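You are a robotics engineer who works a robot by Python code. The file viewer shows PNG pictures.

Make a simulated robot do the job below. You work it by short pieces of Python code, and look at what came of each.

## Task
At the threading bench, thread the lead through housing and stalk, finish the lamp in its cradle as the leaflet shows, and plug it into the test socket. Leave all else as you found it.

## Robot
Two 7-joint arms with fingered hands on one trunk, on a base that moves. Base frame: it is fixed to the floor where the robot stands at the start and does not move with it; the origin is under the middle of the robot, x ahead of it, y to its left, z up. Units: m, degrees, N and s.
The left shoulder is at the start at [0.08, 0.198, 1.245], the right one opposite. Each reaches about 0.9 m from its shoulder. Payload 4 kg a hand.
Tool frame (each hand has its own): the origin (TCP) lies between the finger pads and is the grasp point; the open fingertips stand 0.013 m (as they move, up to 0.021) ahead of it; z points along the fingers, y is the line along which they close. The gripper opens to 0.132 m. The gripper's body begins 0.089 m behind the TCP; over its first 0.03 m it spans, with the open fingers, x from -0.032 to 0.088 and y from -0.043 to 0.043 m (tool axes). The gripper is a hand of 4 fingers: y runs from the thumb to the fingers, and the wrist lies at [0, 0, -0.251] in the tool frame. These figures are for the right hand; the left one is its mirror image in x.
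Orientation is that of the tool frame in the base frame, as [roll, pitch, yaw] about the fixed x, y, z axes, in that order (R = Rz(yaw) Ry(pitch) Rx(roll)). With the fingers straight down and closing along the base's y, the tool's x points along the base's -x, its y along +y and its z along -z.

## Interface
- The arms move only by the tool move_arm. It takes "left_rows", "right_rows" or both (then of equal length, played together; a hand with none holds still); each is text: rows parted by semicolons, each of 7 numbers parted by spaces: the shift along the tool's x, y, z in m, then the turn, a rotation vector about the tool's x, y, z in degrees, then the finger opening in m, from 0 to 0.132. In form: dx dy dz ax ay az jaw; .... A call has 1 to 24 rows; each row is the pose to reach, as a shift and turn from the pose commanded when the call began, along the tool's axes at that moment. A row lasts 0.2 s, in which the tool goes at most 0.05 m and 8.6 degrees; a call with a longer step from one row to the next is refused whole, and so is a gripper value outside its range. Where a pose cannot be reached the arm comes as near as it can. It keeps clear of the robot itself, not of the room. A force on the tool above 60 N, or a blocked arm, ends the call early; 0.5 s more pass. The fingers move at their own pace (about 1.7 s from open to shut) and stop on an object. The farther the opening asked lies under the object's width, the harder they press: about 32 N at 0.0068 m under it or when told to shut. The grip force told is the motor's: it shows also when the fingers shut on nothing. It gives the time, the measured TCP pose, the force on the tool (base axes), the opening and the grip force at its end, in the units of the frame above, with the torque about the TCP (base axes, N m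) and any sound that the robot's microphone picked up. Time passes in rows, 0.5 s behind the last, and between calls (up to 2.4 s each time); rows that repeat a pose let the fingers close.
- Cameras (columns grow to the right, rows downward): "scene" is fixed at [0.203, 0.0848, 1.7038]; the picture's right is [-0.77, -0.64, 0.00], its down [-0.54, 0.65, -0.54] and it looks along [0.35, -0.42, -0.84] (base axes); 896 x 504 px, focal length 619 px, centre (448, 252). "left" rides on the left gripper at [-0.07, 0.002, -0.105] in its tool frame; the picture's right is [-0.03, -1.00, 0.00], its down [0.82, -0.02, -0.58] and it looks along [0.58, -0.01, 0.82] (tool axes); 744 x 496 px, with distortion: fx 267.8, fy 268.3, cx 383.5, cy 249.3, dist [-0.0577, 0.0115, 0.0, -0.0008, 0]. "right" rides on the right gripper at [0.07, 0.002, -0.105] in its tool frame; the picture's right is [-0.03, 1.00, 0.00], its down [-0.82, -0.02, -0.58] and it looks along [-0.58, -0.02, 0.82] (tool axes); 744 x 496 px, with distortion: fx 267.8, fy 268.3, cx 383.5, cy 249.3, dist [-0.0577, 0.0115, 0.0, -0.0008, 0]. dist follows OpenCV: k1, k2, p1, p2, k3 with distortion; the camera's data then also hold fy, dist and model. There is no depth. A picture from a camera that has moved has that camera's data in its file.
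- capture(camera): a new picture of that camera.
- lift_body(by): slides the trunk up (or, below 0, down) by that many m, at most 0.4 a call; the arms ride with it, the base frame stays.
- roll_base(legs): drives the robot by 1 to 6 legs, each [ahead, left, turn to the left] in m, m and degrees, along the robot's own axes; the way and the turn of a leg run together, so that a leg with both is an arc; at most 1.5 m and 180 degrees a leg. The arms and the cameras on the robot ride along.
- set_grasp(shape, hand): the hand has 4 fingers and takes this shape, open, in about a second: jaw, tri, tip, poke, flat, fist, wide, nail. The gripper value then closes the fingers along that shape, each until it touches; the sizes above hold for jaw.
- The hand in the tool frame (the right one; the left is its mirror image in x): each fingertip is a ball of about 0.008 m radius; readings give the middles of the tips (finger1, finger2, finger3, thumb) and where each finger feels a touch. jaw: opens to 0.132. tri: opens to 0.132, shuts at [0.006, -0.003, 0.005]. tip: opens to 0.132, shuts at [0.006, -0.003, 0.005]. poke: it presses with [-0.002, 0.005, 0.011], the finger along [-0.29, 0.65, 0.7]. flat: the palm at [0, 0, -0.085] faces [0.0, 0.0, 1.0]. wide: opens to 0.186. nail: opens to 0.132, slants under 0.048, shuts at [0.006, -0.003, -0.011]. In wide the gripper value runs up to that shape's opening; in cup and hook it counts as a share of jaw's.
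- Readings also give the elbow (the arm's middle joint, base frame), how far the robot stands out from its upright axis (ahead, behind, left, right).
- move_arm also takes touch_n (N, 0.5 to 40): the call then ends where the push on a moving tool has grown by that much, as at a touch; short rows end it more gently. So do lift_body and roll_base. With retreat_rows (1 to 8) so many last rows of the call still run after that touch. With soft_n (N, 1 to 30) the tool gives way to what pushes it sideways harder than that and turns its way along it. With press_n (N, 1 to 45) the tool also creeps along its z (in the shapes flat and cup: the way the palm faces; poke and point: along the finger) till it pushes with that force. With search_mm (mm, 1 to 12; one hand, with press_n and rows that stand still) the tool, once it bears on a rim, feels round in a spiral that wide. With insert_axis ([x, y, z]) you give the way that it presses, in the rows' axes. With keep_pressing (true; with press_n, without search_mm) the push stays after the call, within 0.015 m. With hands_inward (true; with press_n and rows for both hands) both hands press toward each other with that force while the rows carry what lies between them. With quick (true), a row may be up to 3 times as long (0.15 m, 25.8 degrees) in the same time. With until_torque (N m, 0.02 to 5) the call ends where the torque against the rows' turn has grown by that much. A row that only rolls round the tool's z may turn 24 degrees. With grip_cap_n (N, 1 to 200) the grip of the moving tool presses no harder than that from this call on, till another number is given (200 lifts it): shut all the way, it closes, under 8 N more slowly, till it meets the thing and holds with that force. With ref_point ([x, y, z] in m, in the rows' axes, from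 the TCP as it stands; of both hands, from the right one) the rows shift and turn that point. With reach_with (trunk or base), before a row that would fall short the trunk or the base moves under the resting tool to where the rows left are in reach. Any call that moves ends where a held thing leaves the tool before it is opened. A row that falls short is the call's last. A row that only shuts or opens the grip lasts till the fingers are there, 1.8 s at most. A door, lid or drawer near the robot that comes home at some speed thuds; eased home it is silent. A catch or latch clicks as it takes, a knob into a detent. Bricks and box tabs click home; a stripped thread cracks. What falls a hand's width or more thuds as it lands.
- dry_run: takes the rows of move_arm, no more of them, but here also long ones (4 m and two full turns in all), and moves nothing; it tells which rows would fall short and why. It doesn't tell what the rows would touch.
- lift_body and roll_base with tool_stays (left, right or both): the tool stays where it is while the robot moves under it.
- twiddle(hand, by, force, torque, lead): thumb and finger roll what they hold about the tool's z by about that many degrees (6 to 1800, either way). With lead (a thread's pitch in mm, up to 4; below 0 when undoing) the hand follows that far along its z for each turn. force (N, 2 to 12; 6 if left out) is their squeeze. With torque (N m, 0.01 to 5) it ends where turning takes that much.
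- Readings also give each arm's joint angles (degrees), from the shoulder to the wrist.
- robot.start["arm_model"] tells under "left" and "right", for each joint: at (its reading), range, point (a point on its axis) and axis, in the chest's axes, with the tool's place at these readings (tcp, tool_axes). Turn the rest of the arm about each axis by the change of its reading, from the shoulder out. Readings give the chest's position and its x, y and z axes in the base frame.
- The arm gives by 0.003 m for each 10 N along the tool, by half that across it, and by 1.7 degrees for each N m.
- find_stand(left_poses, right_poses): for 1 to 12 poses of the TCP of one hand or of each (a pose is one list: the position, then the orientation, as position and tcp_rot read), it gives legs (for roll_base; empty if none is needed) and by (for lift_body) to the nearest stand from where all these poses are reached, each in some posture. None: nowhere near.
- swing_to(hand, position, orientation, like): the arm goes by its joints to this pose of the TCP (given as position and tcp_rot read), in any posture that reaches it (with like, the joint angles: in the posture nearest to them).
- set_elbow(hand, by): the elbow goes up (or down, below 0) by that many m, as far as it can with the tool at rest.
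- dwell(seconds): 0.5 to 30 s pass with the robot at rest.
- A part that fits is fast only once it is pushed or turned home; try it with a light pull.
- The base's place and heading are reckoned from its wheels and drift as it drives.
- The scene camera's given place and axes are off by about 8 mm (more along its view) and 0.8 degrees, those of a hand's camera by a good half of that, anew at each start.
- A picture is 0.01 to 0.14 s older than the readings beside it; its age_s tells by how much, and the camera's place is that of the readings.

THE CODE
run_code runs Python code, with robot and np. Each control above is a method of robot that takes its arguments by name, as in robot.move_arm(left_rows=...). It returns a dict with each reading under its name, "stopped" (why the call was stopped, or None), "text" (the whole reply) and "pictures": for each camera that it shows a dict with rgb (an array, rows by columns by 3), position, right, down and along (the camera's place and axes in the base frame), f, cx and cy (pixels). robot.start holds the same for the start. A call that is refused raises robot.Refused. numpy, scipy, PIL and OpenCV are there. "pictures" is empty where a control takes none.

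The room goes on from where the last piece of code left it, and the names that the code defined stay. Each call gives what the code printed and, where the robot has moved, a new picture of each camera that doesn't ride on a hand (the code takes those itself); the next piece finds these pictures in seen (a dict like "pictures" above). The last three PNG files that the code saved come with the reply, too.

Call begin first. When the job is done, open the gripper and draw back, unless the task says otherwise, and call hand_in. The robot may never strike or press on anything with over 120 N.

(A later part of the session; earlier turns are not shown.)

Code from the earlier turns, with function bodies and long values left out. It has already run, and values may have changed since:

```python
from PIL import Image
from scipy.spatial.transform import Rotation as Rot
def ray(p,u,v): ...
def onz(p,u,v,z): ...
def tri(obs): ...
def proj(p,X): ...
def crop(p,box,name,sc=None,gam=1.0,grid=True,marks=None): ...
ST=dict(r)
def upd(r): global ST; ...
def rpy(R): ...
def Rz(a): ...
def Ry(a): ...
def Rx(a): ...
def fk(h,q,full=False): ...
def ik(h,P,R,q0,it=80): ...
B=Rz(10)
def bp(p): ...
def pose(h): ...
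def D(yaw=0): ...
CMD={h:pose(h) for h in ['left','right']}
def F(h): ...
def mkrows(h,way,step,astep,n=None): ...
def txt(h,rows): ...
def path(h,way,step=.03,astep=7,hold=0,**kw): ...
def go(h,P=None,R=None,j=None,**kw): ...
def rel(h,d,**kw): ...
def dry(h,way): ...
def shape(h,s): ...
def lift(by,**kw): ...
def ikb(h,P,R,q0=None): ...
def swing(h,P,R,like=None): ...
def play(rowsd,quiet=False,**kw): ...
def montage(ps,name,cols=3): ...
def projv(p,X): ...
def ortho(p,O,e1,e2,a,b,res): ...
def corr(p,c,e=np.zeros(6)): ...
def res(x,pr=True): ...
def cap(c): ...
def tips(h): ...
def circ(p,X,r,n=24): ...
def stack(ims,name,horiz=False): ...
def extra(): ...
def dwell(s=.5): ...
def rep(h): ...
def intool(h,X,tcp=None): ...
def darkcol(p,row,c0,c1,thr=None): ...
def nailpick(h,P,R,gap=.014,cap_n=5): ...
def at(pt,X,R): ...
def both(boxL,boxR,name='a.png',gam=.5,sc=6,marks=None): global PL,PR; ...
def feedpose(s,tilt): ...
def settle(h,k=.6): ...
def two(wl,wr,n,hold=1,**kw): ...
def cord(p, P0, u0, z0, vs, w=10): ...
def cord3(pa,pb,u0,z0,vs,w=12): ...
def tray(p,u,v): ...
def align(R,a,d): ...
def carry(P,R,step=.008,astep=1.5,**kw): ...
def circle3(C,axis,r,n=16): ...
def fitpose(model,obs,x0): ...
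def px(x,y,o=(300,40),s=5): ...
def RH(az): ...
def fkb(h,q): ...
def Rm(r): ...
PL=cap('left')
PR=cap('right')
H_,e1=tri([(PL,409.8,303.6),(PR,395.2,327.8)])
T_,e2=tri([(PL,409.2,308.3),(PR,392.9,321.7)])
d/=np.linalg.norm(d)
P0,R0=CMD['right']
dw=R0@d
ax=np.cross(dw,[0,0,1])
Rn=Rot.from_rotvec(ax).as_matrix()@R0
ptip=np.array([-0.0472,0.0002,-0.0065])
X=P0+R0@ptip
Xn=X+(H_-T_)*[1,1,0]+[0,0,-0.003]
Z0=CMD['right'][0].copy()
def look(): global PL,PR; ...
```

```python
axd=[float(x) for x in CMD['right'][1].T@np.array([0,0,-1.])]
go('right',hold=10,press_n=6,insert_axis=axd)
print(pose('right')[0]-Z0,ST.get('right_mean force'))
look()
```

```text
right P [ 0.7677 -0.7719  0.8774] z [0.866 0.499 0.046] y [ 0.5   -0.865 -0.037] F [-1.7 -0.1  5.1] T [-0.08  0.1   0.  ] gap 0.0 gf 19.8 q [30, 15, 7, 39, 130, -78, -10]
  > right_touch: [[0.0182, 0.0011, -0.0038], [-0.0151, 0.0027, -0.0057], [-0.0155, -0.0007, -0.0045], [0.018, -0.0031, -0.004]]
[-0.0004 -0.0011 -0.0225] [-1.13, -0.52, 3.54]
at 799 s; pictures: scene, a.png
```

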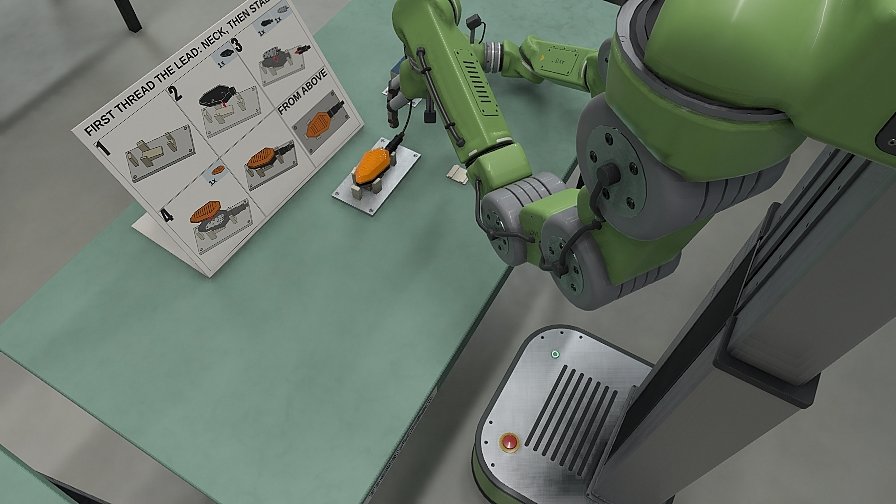

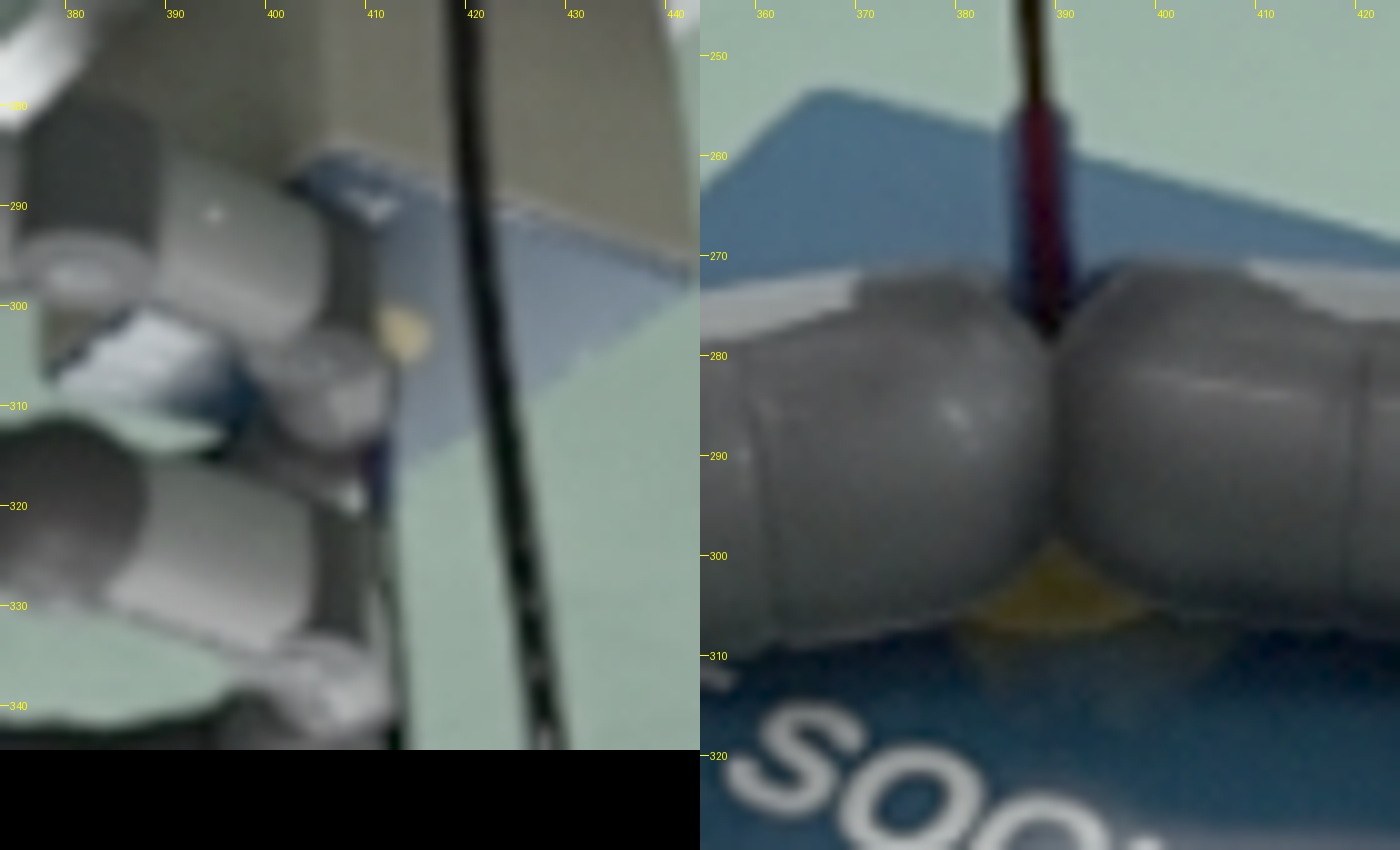

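```python
def mf(h='right'):
    return (B.T@np.array(ST[h+'_mean force'])).round(2)
for i in range(5):
    rel('right',(0,0,0.001),hold=4,quiet=True)
    p=cap('right')
    print(i,(pose('right')[0]-Z0).round(4),mf(),(B.T@np.array(ST['right_torque'])).round(2),[l for l in ST['text'].split('\n') if 'heard' in l])
look()
```

```text
0 [-0.0004 -0.0014 -0.0225] [-0.97  1.16  3.3 ] [-0.02  0.04 -0.03] []
1 [-0.0003 -0.0013 -0.0225] [-1.42  0.9   1.28] [-0.    0.03 -0.03] []
2 [-0.0005 -0.001  -0.0221] [-0.19 -1.07 -0.96] [-0.07  0.05  0.03] []
3 [-0.0013  0.0005 -0.021 ] [-1.21 -0.59 -1.71] [-0.02  0.07 -0.02] []
4 [-0.0001 -0.0004 -0.0198] [-1.57 -0.24 -1.85] [-0.02  0.05  0.02] []
at 804 s; pictures: scene, a.png
```

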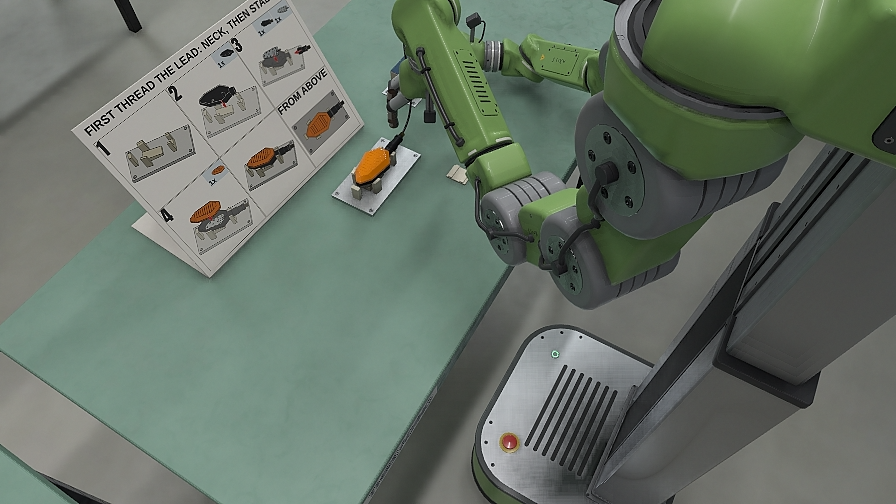

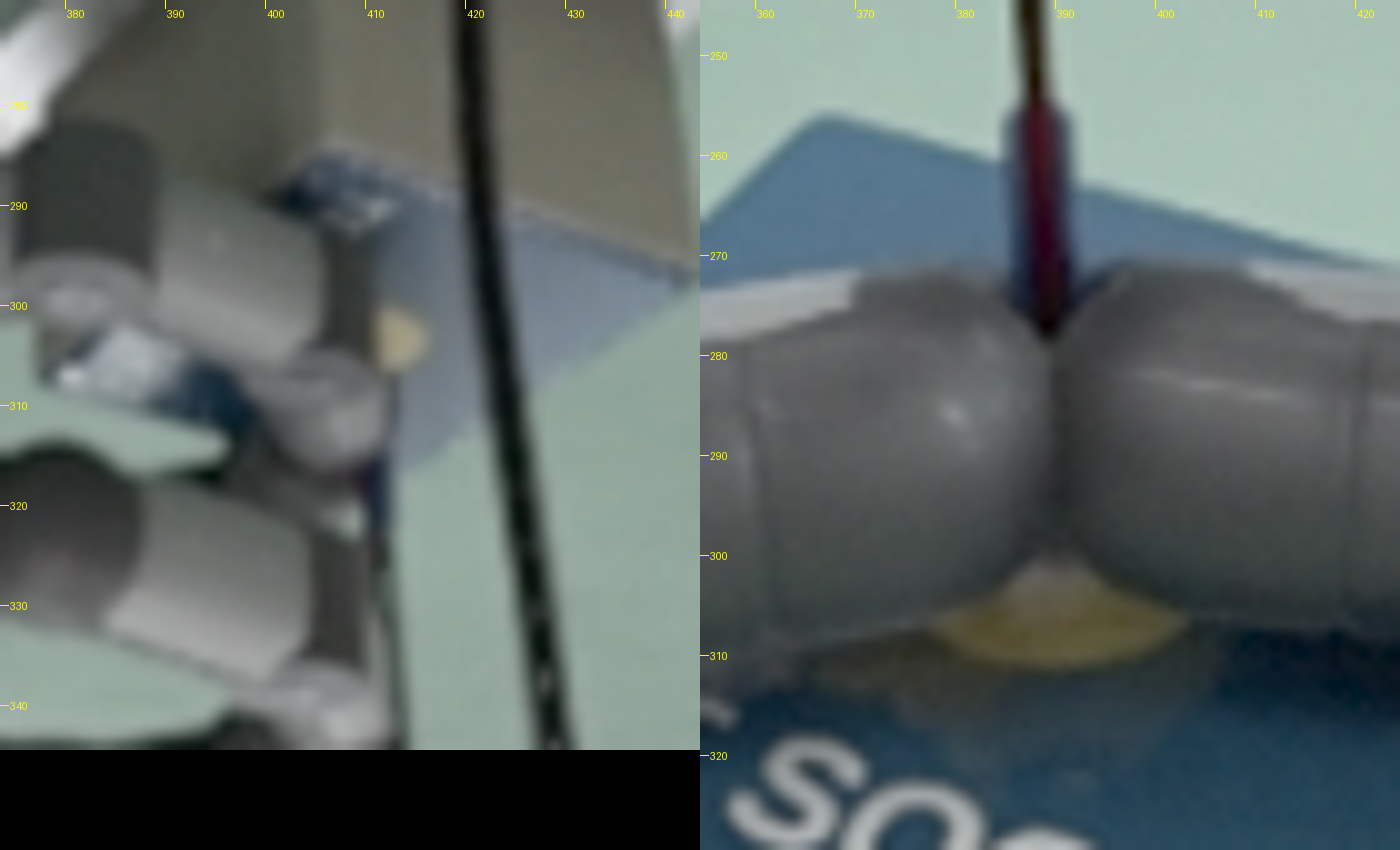

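```python
settle('right',1)
rel('right',(0,0,-0.0032),step=.0007,hold=3,touch_n=7,quiet=True);print((pose('right')[0]-Z0).round(4),mf())
rel('right',(0,0,0.0007),hold=3,quiet=True);print((pose('right')[0]-Z0).round(4),mf())
go('right',j=.004,hold=2,quiet=True)
go('right',j=.009,hold=3);print(mf())
look();Image.open('a.png').save('b.png')
rel('right',(0,0,0.010),step=.002,hold=3,touch_n=3);print((pose('right')[0]-Z0).round(4),mf())
look()
```

```text
[ 0.0008 -0.0009 -0.0199] [-2.    0.21  2.84]
[ 0.0007 -0.001  -0.02  ] [-1.5  -0.59  1.79]
right P [ 0.7689 -0.7693  0.8784] z [0.866 0.497 0.046] y [ 0.499 -0.866 -0.04 ] F [-0.4  0.1  0.7] T [-0.02  0.    0.02] gap 0.0082 gf 0.1 q [30, 14, 7, 40, 130, -78, -9]
  > right_touch: [-, [-0.027, 0.0337, -0.0184], -, -]
[0.09 0.15 0.44]
right P [ 0.7675 -0.7714  0.8881] z [0.867 0.496 0.046] y [ 0.497 -0.867 -0.04 ] F [-0.4  0.5 -0.5] T [-0.   -0.02 -0.03] gap 0.0096 gf 0.0 q [30, 12, 9, 43, 128, -77, -7]
[-0.0006 -0.0005 -0.0118] [-0.03 -0.04  0.07]
at 812 s; pictures: scene, b.png, a.png
```

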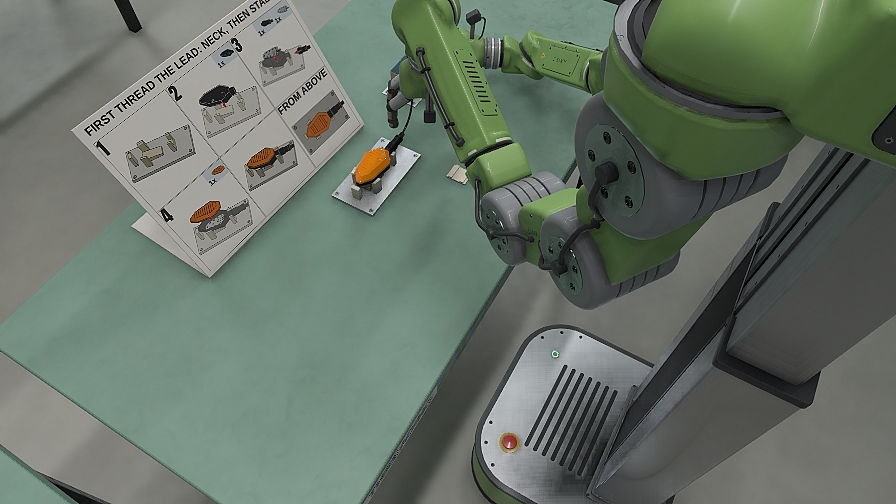

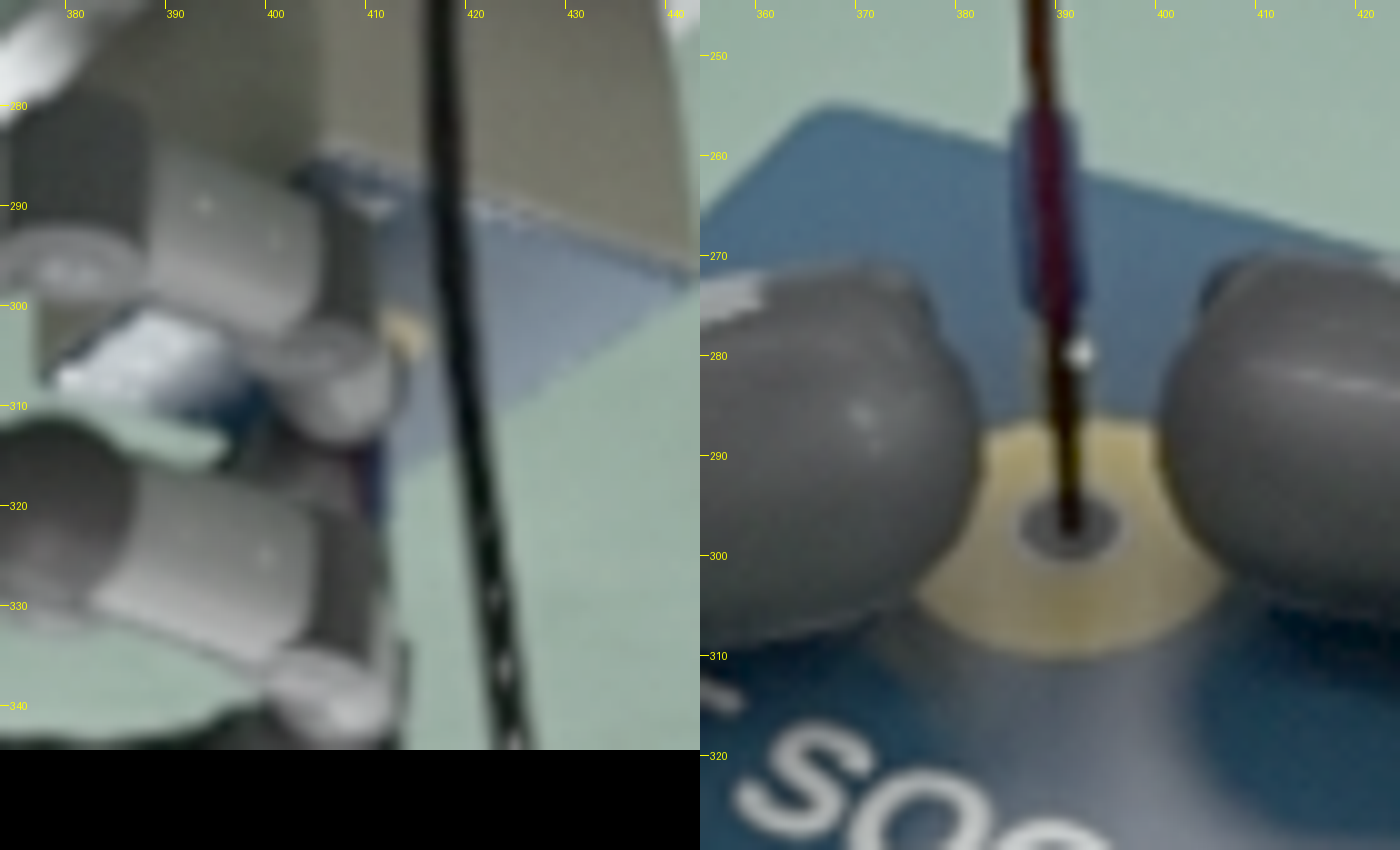

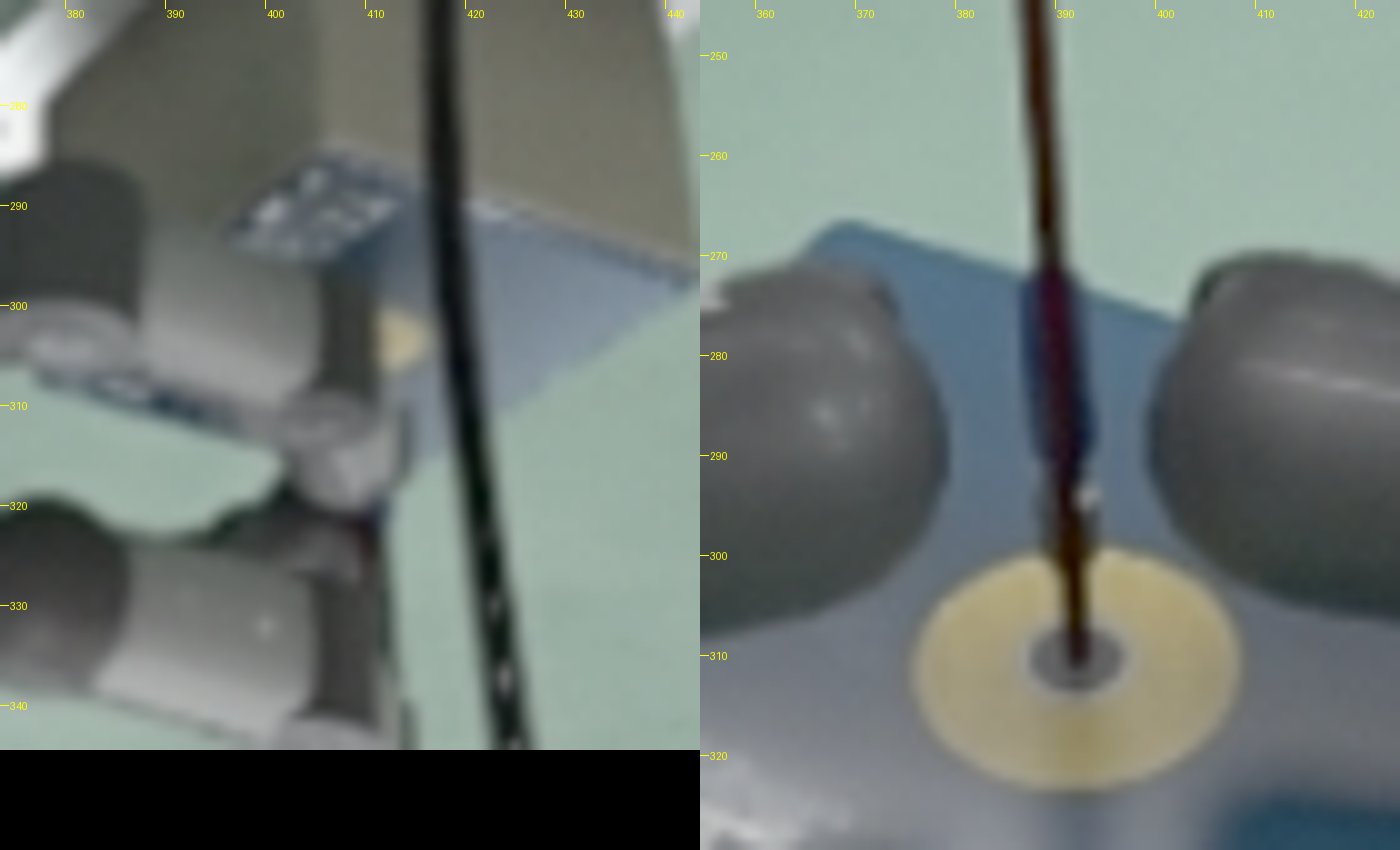

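```python
rel('right',CMD['right'][1][:,2]*[1,1,0]*0.0007,hold=1,quiet=True)
go('right',j=0.0,hold=5,grip_cap_n=8);print(mf())
go('right',j=0.0,hold=4,grip_cap_n=20);print(mf())
look();Image.open('a.png').save('b.png')
Z1=pose('right')[0]
for i in range(5):
    r=rel('right',(0,0,-0.002),step=.0007,hold=4,touch_n=6,quiet=True)
    print(i,(pose('right')[0]-Z0).round(4),mf(),(B.T@np.array(ST['right_torque'])).round(2),[l for l in ST['text'].split('\n') if 'heard' in l])
    if r['stopped'] or mf()[2]>5: break
extra()
look()
```

```text
right P [ 0.7676 -0.7715  0.8882] z [0.866 0.499 0.045] y [ 0.5   -0.865 -0.039] F [-2.2 -1.2  1.5] T [-0.05  0.04 -0.03] gap 0.0001 gf 8.2 q [30, 12, 9, 43, 128, -77, -7]
  > right_touch: [[0.0155, 0.0013, -0.0044], [-0.0194, 0.0017, -0.0071], [-0.0157, -0.0018, -0.0052], [0.0203, -0.0029, -0.0041]]
[-1.24 -0.43  0.51]
right P [ 0.7678 -0.7716  0.8882] z [0.866 0.499 0.045] y [ 0.5   -0.865 -0.036] F [-1.3 -2.7  1.1] T [-0.1  -0.01  0.  ] gap 0.0001 gf 20.6 q [30, 12, 9, 43, 128, -77, -7]
  > right_touch: [[0.0149, 0.0008, -0.0041], [-0.0182, 0.0015, -0.0057], [-0.0149, -0.0018, -0.0046], [0.0187, -0.0029, -0.0046]]
[-1.11 -1.51  1.  ]
0 [-0.0003 -0.0008 -0.0118] [-1.23 -1.5   4.99] [-0.09 -0.    0.02] []
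1 [ 0.0005  0.001  -0.013 ] [-2.57 -1.5   7.11] [-0.05  0.01 -0.02] []
  > right_touch: [[0.0153, 0.0008, -0.0046], [-0.0192, 0.0023, -0.0053], [-0.016, -0.0022, -0.0042], [0.0193, -0.0027, -0.004]]
at 819 s; pictures: scene, b.png, a.png
```

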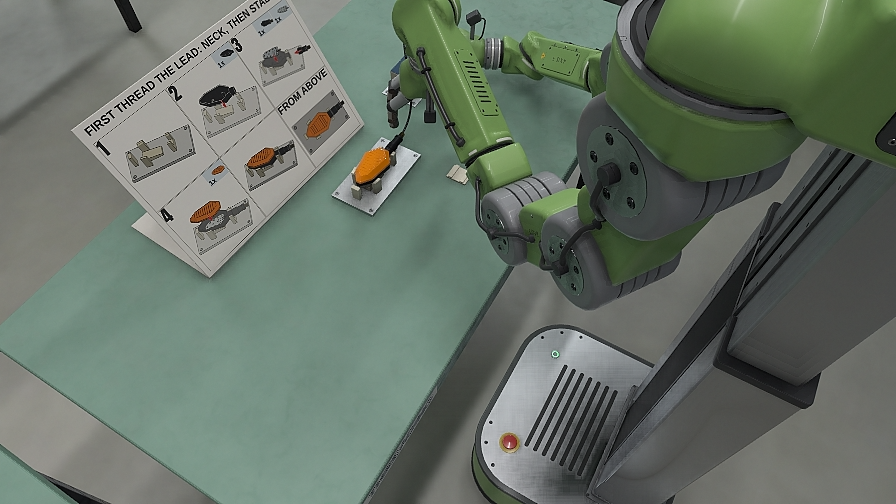

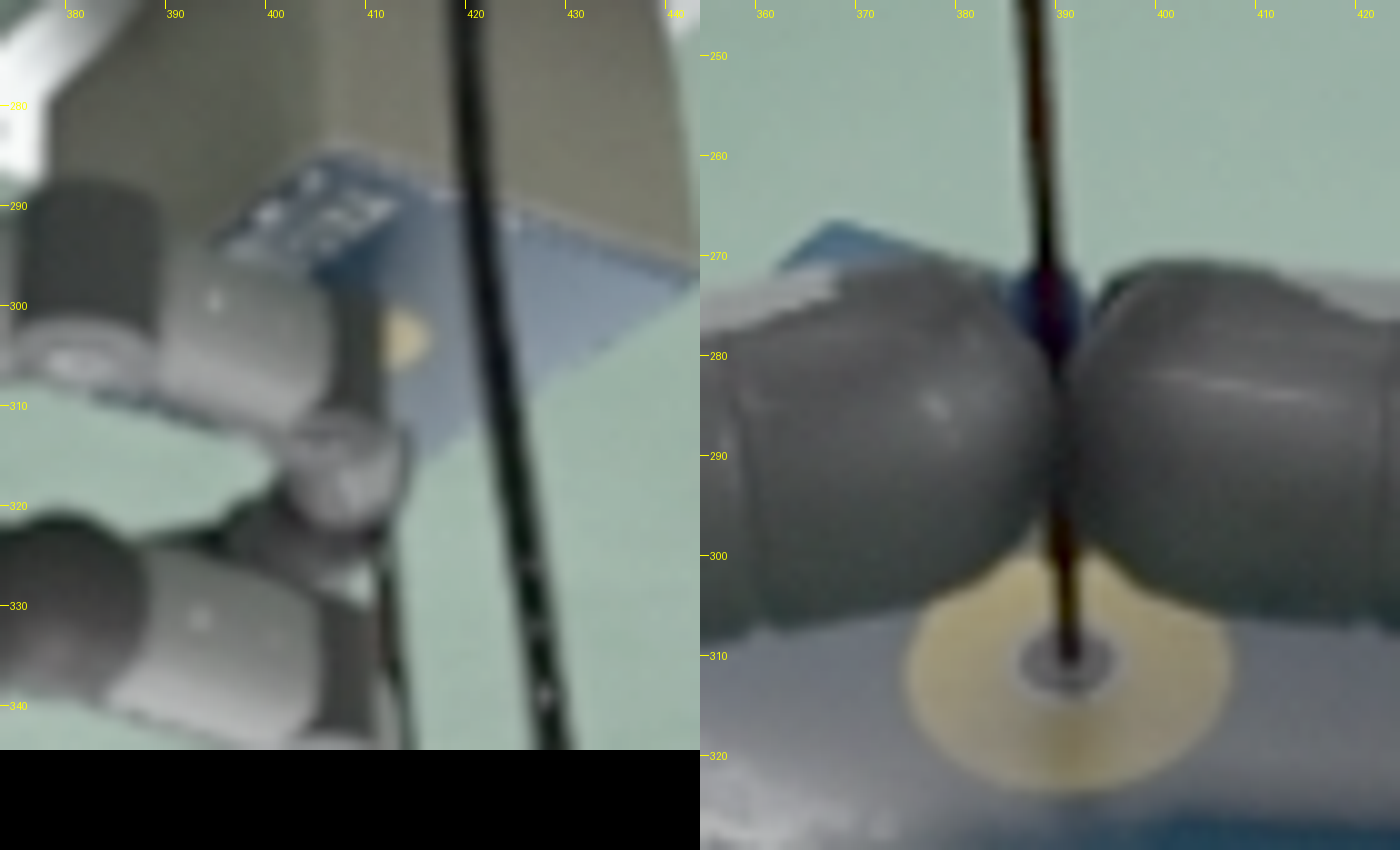

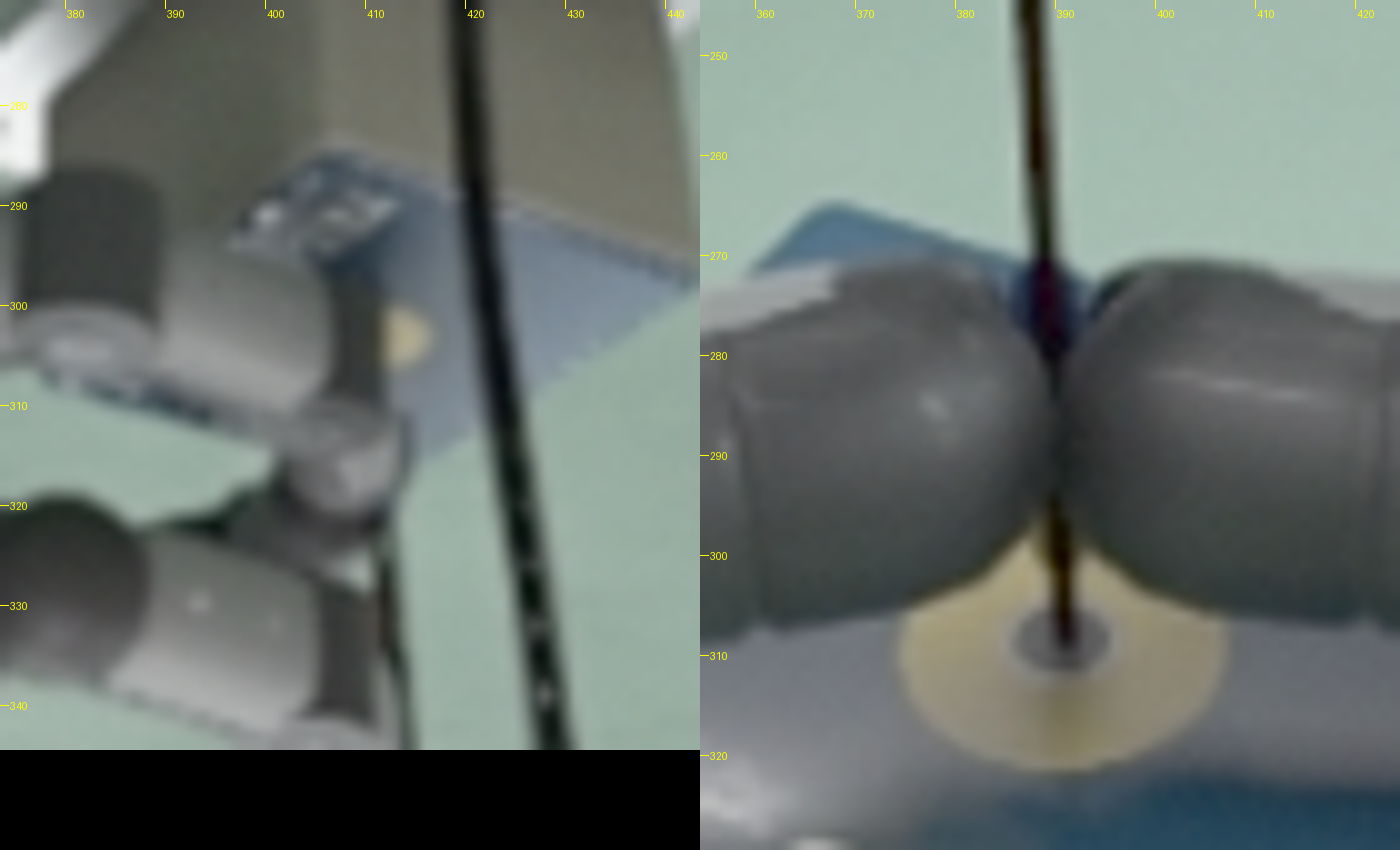

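```python
def holepx(p):
    a=p['rgb'].astype(float)[285:335,370:415]
    m=(a[...,0]-a[...,2]>18)&(a[...,1]-a[...,2]>14)
    ys,xs=np.nonzero(m)
    return (xs.min()+xs.max())/2+370, ys.max()+285
rel('right',(-0.0008,-0.0005,0),step=.0005,hold=5,quiet=True);print(mf(),(pose('right')[0]-Z0).round(4))
ims=[crop(cap('right'),(370,255,415,330),None,sc=7,gam=.6)]
for i in range(3):
    r=rel('right',(0,0,-0.0015),step=.0005,hold=5,touch_n=6,quiet=True)
    print(i,(pose('right')[0]-Z0).round(4),mf(),(B.T@np.array(ST['right_torque'])).round(2),[l for l in ST['text'].split('\n') if 'heard' in l])
    ims.append(crop(cap('right'),(370,255,415,330),None,sc=7,gam=.6))
    if r['stopped'] or mf()[2]>10: break
stack(ims,'a.png',True)
```

```text
[-2.42 -1.2   6.75] [ 0.0004  0.001  -0.013 ]
0 [ 0.0003  0.0005 -0.0136] [-1.64 -0.52  7.1 ] [-0.07  0.05  0.02] []
1 [ 0.     -0.0011 -0.0155] [-1.39 -1.71  5.4 ] [-0.1   0.05  0.01] []
2 [-0.0002  0.0002 -0.0189] [-1.33 -1.67  5.43] [-0.08  0.06  0.02] []
at 826 s; pictures: scene, a.png
```

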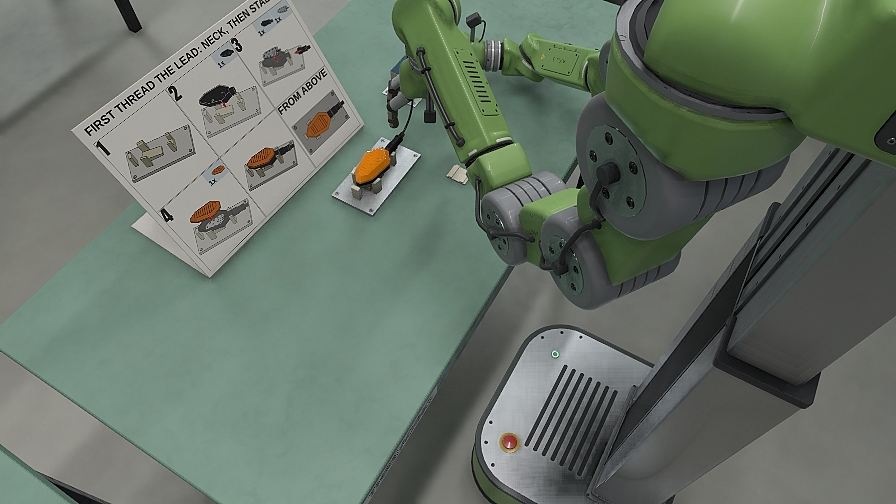

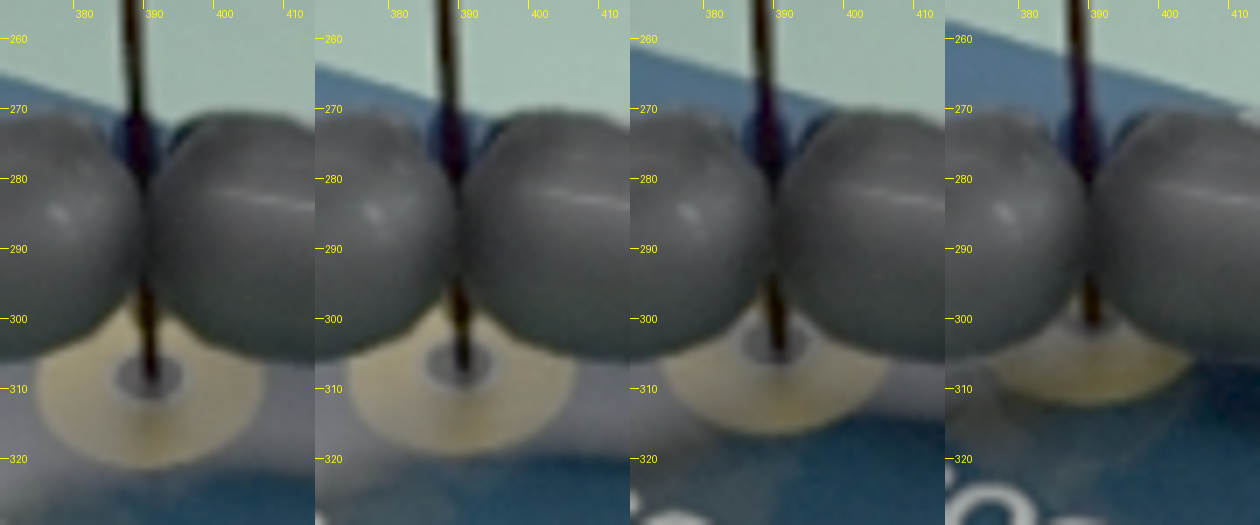

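```python
def st(i=''): print(i,(pose('right')[0]-Z0).round(4),mf(),(B.T@np.array(ST['right_torque'])).round(2),[l for l in ST['text'].split('\n') if 'heard' in l])
ims=[]
for i in range(2):
    r=rel('right',(0,0,-0.0014),step=.0005,hold=5,touch_n=5,quiet=True);st(i)
    ims.append(crop(cap('right'),(370,225,415,330),None,sc=7,gam=.6))
    if r['stopped'] or mf()[2]>8: break
rel('right',(0,0,0.0025),step=.001,hold=4,quiet=True);st('ease')
go('right',j=.004,hold=2,quiet=True)
go('right',j=.009,hold=3);st('open')
ims.append(crop(cap('right'),(370,225,415,330),None,sc=7,gam=.6))
rel('right',(0,0,0.011),step=.002,hold=3,touch_n=3);st('up')
PR=cap('right');ims.append(crop(PR,(370,225,415,330),None,sc=7,gam=.6))
stack(ims,'a.png',True)
crop(PR,(330,130,450,340),'b.png',sc=5,gam=.6)
```

```text
0 [-0.0005  0.0001 -0.0195] [-2.04 -0.24  5.18] [-0.04  0.07 -0.02] []
1 [ 0.0002 -0.001  -0.0191] [-3.04  0.36  5.89] [-0.03  0.1  -0.04] []
ease [ 0.0001 -0.0011 -0.0192] [-1.45 -0.51  1.5 ] [-0.08  0.11 -0.02] []
right P [ 0.7688 -0.7718  0.8806] z [0.865 0.5   0.045] y [ 0.502 -0.864 -0.036] F [0.3 0.7 0.4] T [ 0.03 -0.02  0.  ] gap 0.0082 gf 0.1 q [31, 14, 7, 40, 130, -78, -9]
open [ 0.0006 -0.001  -0.0193] [-0.07  0.17  0.09] [ 0.03 -0.02  0.  ] []
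right P [ 0.7685 -0.7716  0.8908] z [0.866 0.499 0.045] y [ 0.5   -0.865 -0.036] F [-1.1  0.6 -0.5] T [-0.   -0.01  0.02] gap 0.0082 gf 0.1 q [31, 11, 10, 44, 128, -77, -6]
up [ 0.0004 -0.0007 -0.0091] [ 0.2   0.06 -0.07] [-0.   -0.01  0.02] []
at 835 s; pictures: scene, a.png, b.png
```

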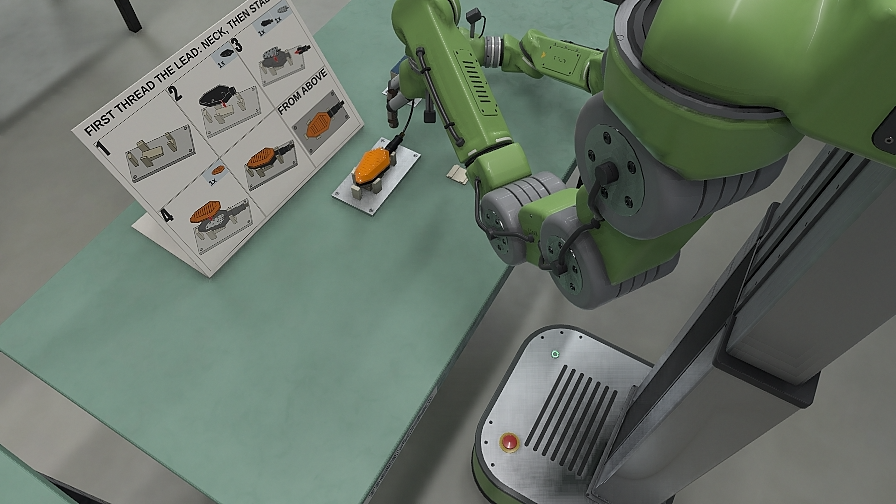

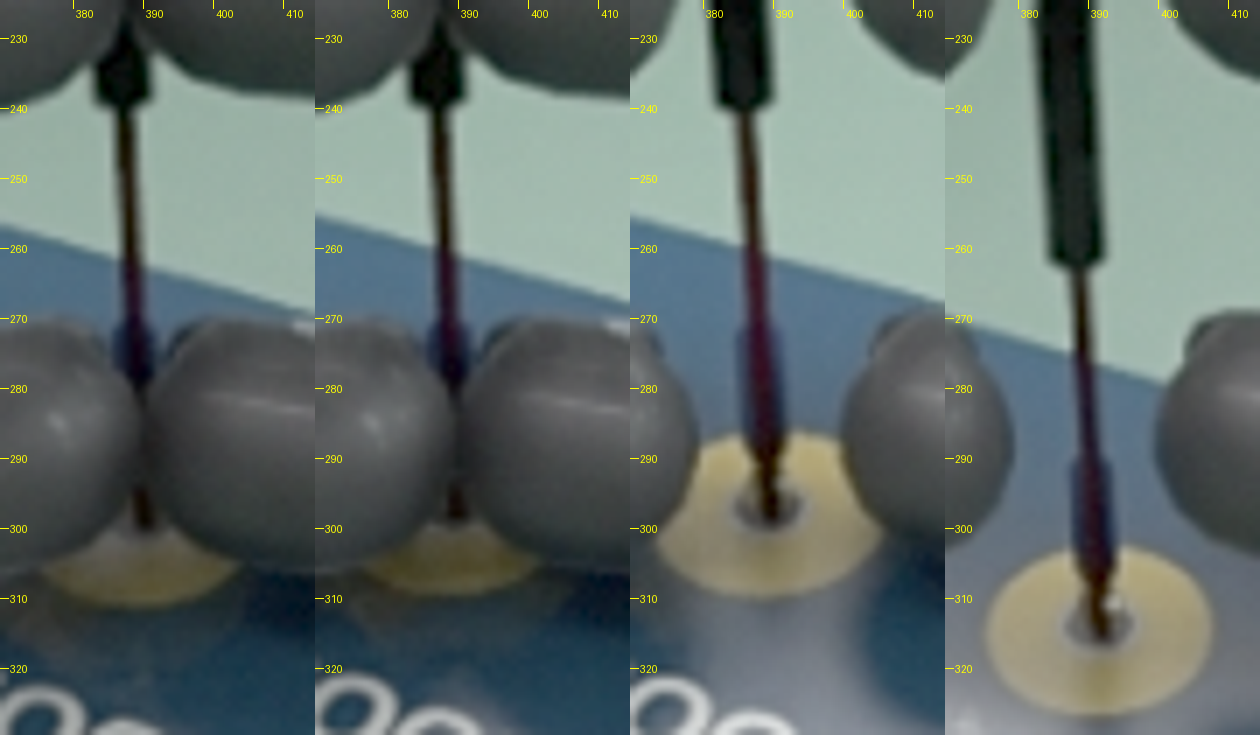

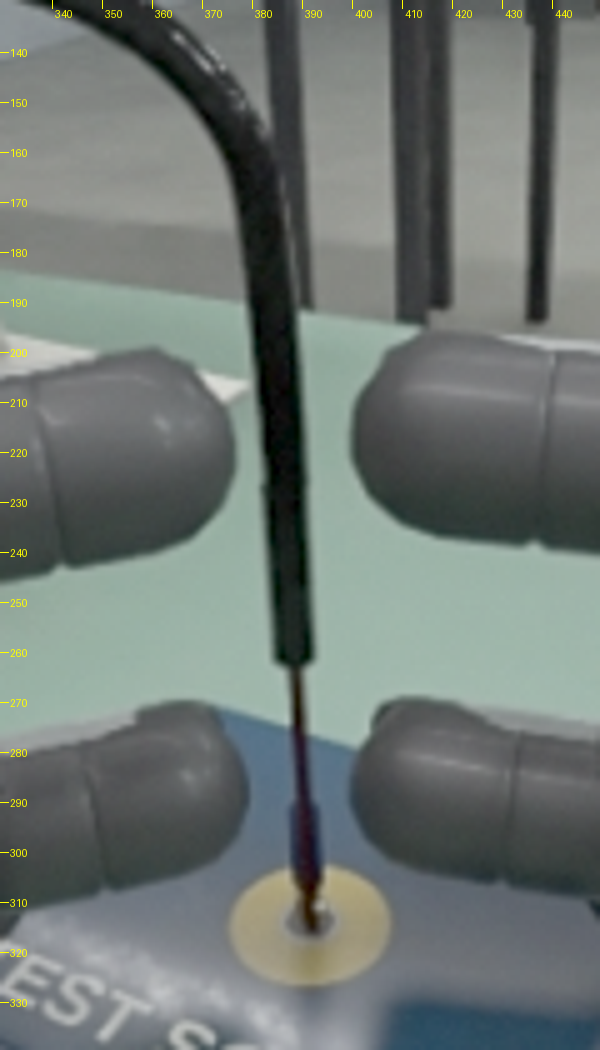

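```python
rel('right',CMD['right'][1][:,2]*[1,1,0]*(-0.0004),hold=1,quiet=True)
go('right',j=0.0,hold=5,grip_cap_n=8,quiet=True);st('c8')
go('right',j=0.0,hold=4,grip_cap_n=22);st('c22')
ims=[crop(cap('right'),(372,235,412,330),None,sc=6,gam=.6)]
for i in range(5):
    r=rel('right',(0,0,-0.002),step=.0006,hold=5,touch_n=7,quiet=True);st(i)
    ims.append(crop(cap('right'),(372,235,412,330),None,sc=6,gam=.6))
    if r['stopped'] or mf()[2]>10: break
stack(ims,'a.png',True)
```

```text
c8 [-0.0004 -0.0006 -0.0079] [-1.02 -0.37  0.06] [-0.06  0.08  0.01] []
right P [ 0.7677 -0.7713  0.892 ] z [0.866 0.499 0.044] y [ 0.5   -0.865 -0.035] F [-1.1 -0.5  0.8] T [-0.07  0.01  0.02] gap 0.0001 gf 5.0 q [31, 11, 10, 44, 128, -77, -6]
  > right_touch: [-, [-0.0197, 0.0016, -0.0053], [-0.0169, -0.0015, -0.0056], -]
c22 [-0.0004 -0.0005 -0.0079] [-1.73 -1.1  -0.02] [-0.07  0.01  0.02] []
0 [-0.0015  0.0002 -0.0112] [-2.11 -0.62  4.6 ] [-0.07  0.04 -0.02] []
1 [-0.0016 -0.0016 -0.0099] [-1.65 -1.26  5.02] [-0.08  0.    0.03] []
2 [-0.0014 -0.0005 -0.0116] [-2.37 -0.68  6.59] [-0.11  0.01  0.03] []
OFF right [ 0.0002 -0.0012  0.0052]
3 [-0.0005 -0.002  -0.0129] [-2.7  -0.93  7.52] [-0.05 -0.01  0.01] []
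4 [-0.0001 -0.0015 -0.0168] [-1.56 -1.38  6.06] [-0.08  0.   -0.02] ['heard: snap']
at 849 s; pictures: scene, a.png
```

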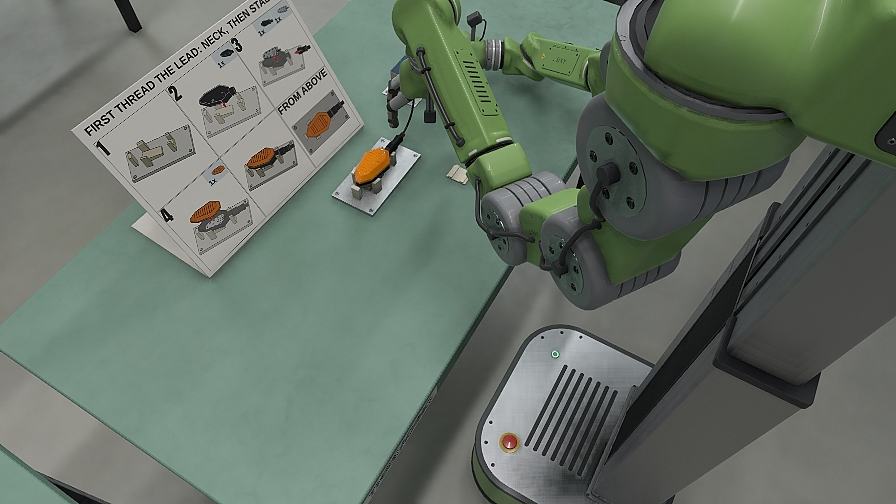

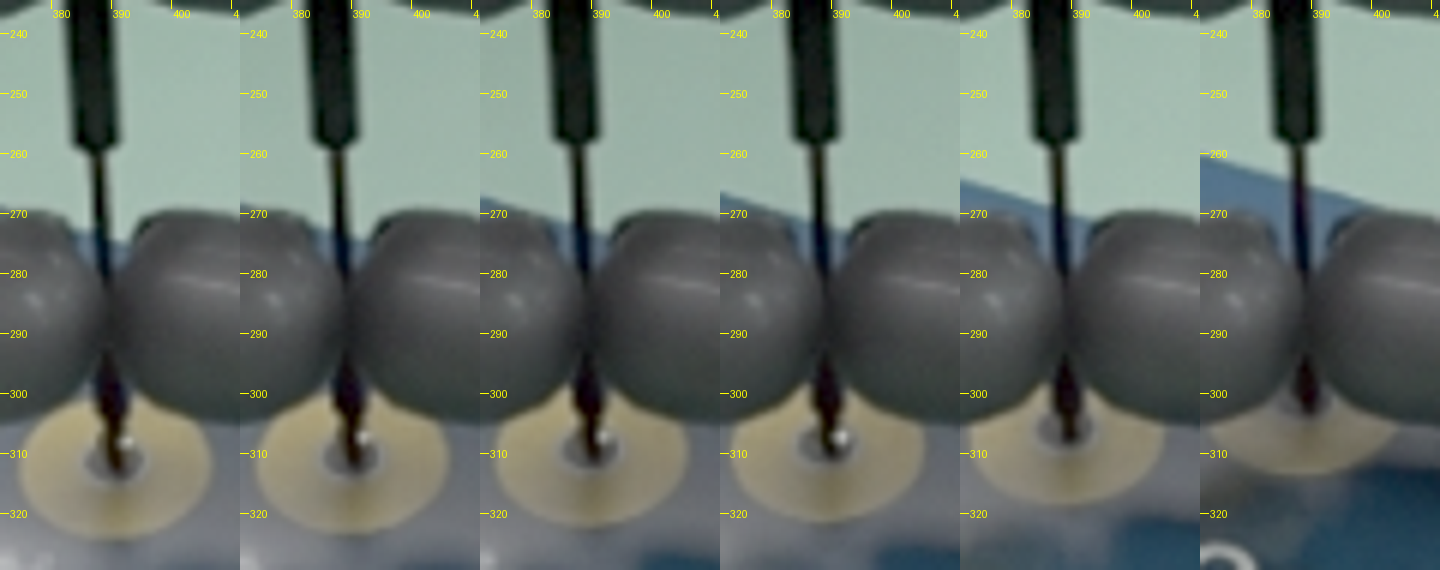

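```python
ims=[crop(cap('right'),(372,235,412,330),None,sc=6,gam=.6)]
for i in range(7):
    r=rel('right',(0,0,0.001),step=.0005,hold=4,quiet=True);st(i)
    if mf()[2]<-2.0: break
ims.append(crop(cap('right'),(372,235,412,330),None,sc=6,gam=.6))
stack(ims,'a.png',True)
```

```text
0 [-0.0001 -0.0015 -0.0169] [-1.28 -1.7   4.81] [-0.07  0.02  0.02] []
1 [-0.0001 -0.0013 -0.0169] [-0.48 -1.99  2.69] [-0.12  0.01  0.01] []
2 [-0.0003 -0.0013 -0.0168] [-0.35 -2.1   1.1 ] [-0.18 -0.04  0.04] []
3 [-0.0005 -0.0012 -0.0168] [ 0.14 -2.61  0.09] [-0.16 -0.08  0.03] []
4 [-0.0017 -0.0009 -0.0172] [ 0.43 -3.34 -0.04] [-0.13 -0.07  0.03] []
5 [-0.0009 -0.001  -0.0153] [-0.11 -1.58  0.08] [-0.11 -0.01  0.02] []
6 [-0.0014 -0.0014 -0.0132] [-1.01 -1.75 -0.19] [-0.13 -0.03  0.04] []
at 858 s; pictures: scene, a.png
```

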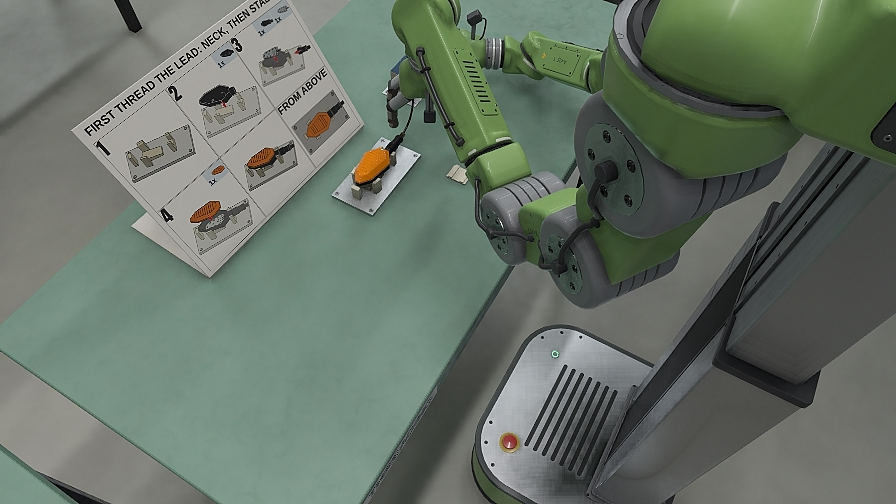

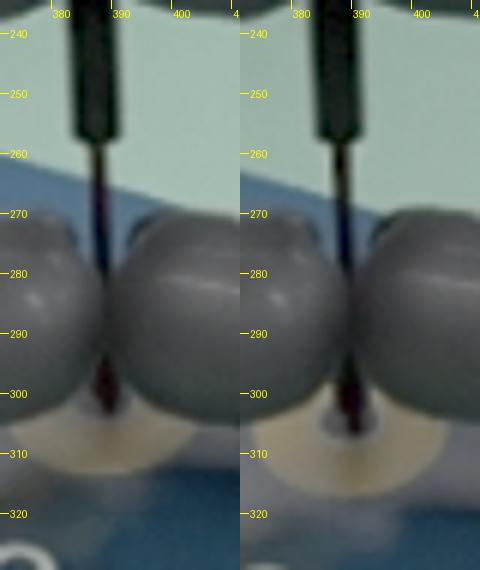

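```python
def ring(p):
    a=p['rgb'].astype(float)[295:335,380:400]
    s=(a[...,0]+a[...,1]-2*a[...,2])/(a.sum(2)+1)
    pr=s[:,4:16].mean(1)
    k=np.argmax(pr);th=(pr[k]+pr[-5:].mean())/2
    i=k
    while i<len(pr)-1 and pr[i+1]>th: i+=1
    return round(295+i+(pr[i]-th)/(pr[i]-pr[i+1]),1)
ims=[]
print(ring(cap('right')))
rel('right',(-0.0003,-0.0007,0),hold=4,quiet=True);st('side')
for i in range(8):
    r=rel('right',(0,0,0.0006),step=.0006,hold=5,quiet=True);p=cap('right');st((i,ring(p)))
    if i%2: ims.append(crop(p,(372,235,412,330),None,sc=6,gam=.6))
    if mf()[2]<-3.5 or 'heard' in ST['text']: break
ims.append(crop(p,(372,235,412,330),None,sc=6,gam=.6))
stack(ims,'a.png',True)
```

```text
319.2
side [-0.0012 -0.0017 -0.0132] [-1.6  -0.38  0.29] [-0.04  0.02  0.05] []
(0, np.float64(320.9)) [-0.0011 -0.0008 -0.0136] [-1.68  0.2  -0.56] [-0.03  0.02  0.01] []
(1, np.float64(320.4)) [-0.0014 -0.001  -0.013 ] [-1.92  0.63 -0.72] [-0.03 -0.04 -0.01] []
(2, np.float64(309.7)) [ 0.0004 -0.0003 -0.0103] [-1.1  -0.98  0.04] [-0.1   0.02  0.02] []
(3, np.float64(310.5)) [ 0.0003 -0.0002 -0.01  ] [-0.53 -1.72 -0.13] [-0.14 -0.05 -0.01] []
(4, np.float64(311.7)) [-0.0019 -0.0002 -0.0094] [-0.32 -2.03 -0.62] [-0.15 -0.04  0.  ] []
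(5, np.float64(312.3)) [-0.0016 -0.0016 -0.0087] [-0.9  -0.93 -1.32] [-0.09 -0.   -0.02] []
(6, np.float64(313.3)) [-0.001  -0.0015 -0.0072] [-0.68 -1.66 -1.02] [-0.1  -0.01  0.01] []
(7, np.float64(313.3)) [-0.001  -0.0015 -0.0072] [-0.83 -1.46 -0.5 ] [-0.13 -0.03 -0.01] []
at 870 s; pictures: scene, a.png
```

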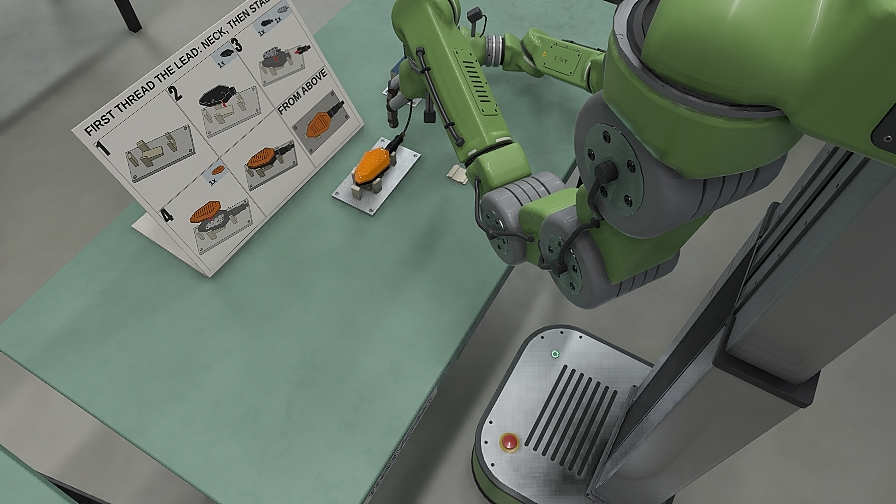

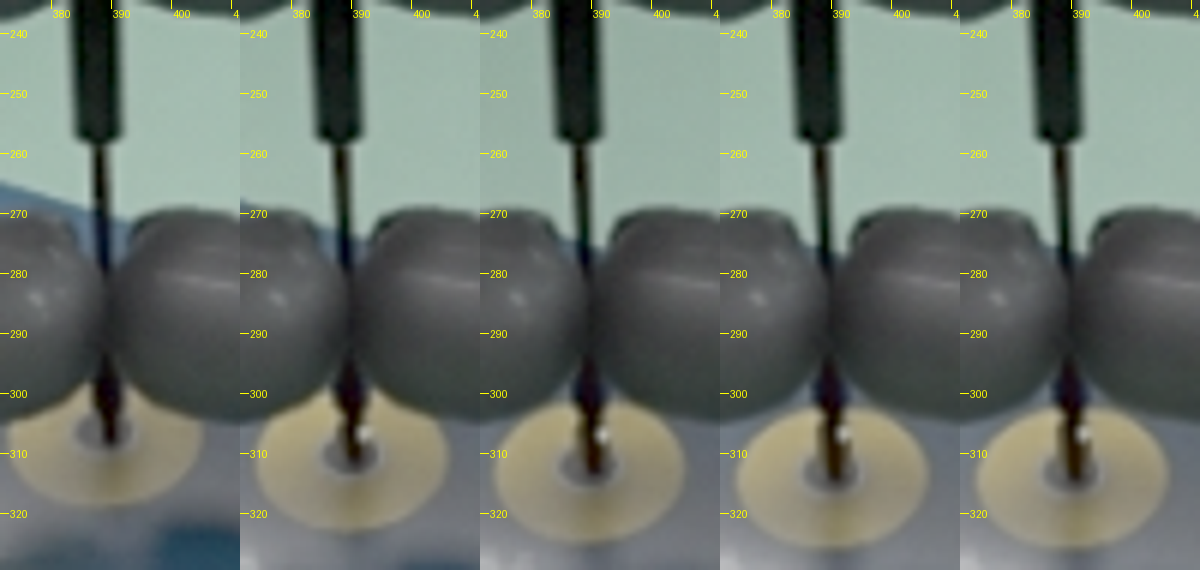

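```python
_upd0=upd
HEARD=[]
def upd(r):
    for l in r.get('text','').split('\n'):
        if 'heard' in l: HEARD.append((r.get('clock'),l));print('   *** ',r.get('clock'),l)
    return _upd0(r)
r=robot.capture(camera='right');print(r['text'][:300],list(r.keys()))
for k in range(2):
    f=mf();rel('right',np.clip(np.r_[f[:2],0]*0.0005,-.0008,.0008),hold=5,quiet=True);st('side')
```

```text
taken ['stopped', 'text', 'taken', 'pictures']
side [-0.0019 -0.0007 -0.0064] [-0.06 -0.01 -5.49] [-0.05 -0.04  0.  ] []
side [-0.0019 -0.0008 -0.0063] [-0.35  0.52 -5.56] [-0.01 -0.05  0.01] []
at 873 s; pictures: scene
```

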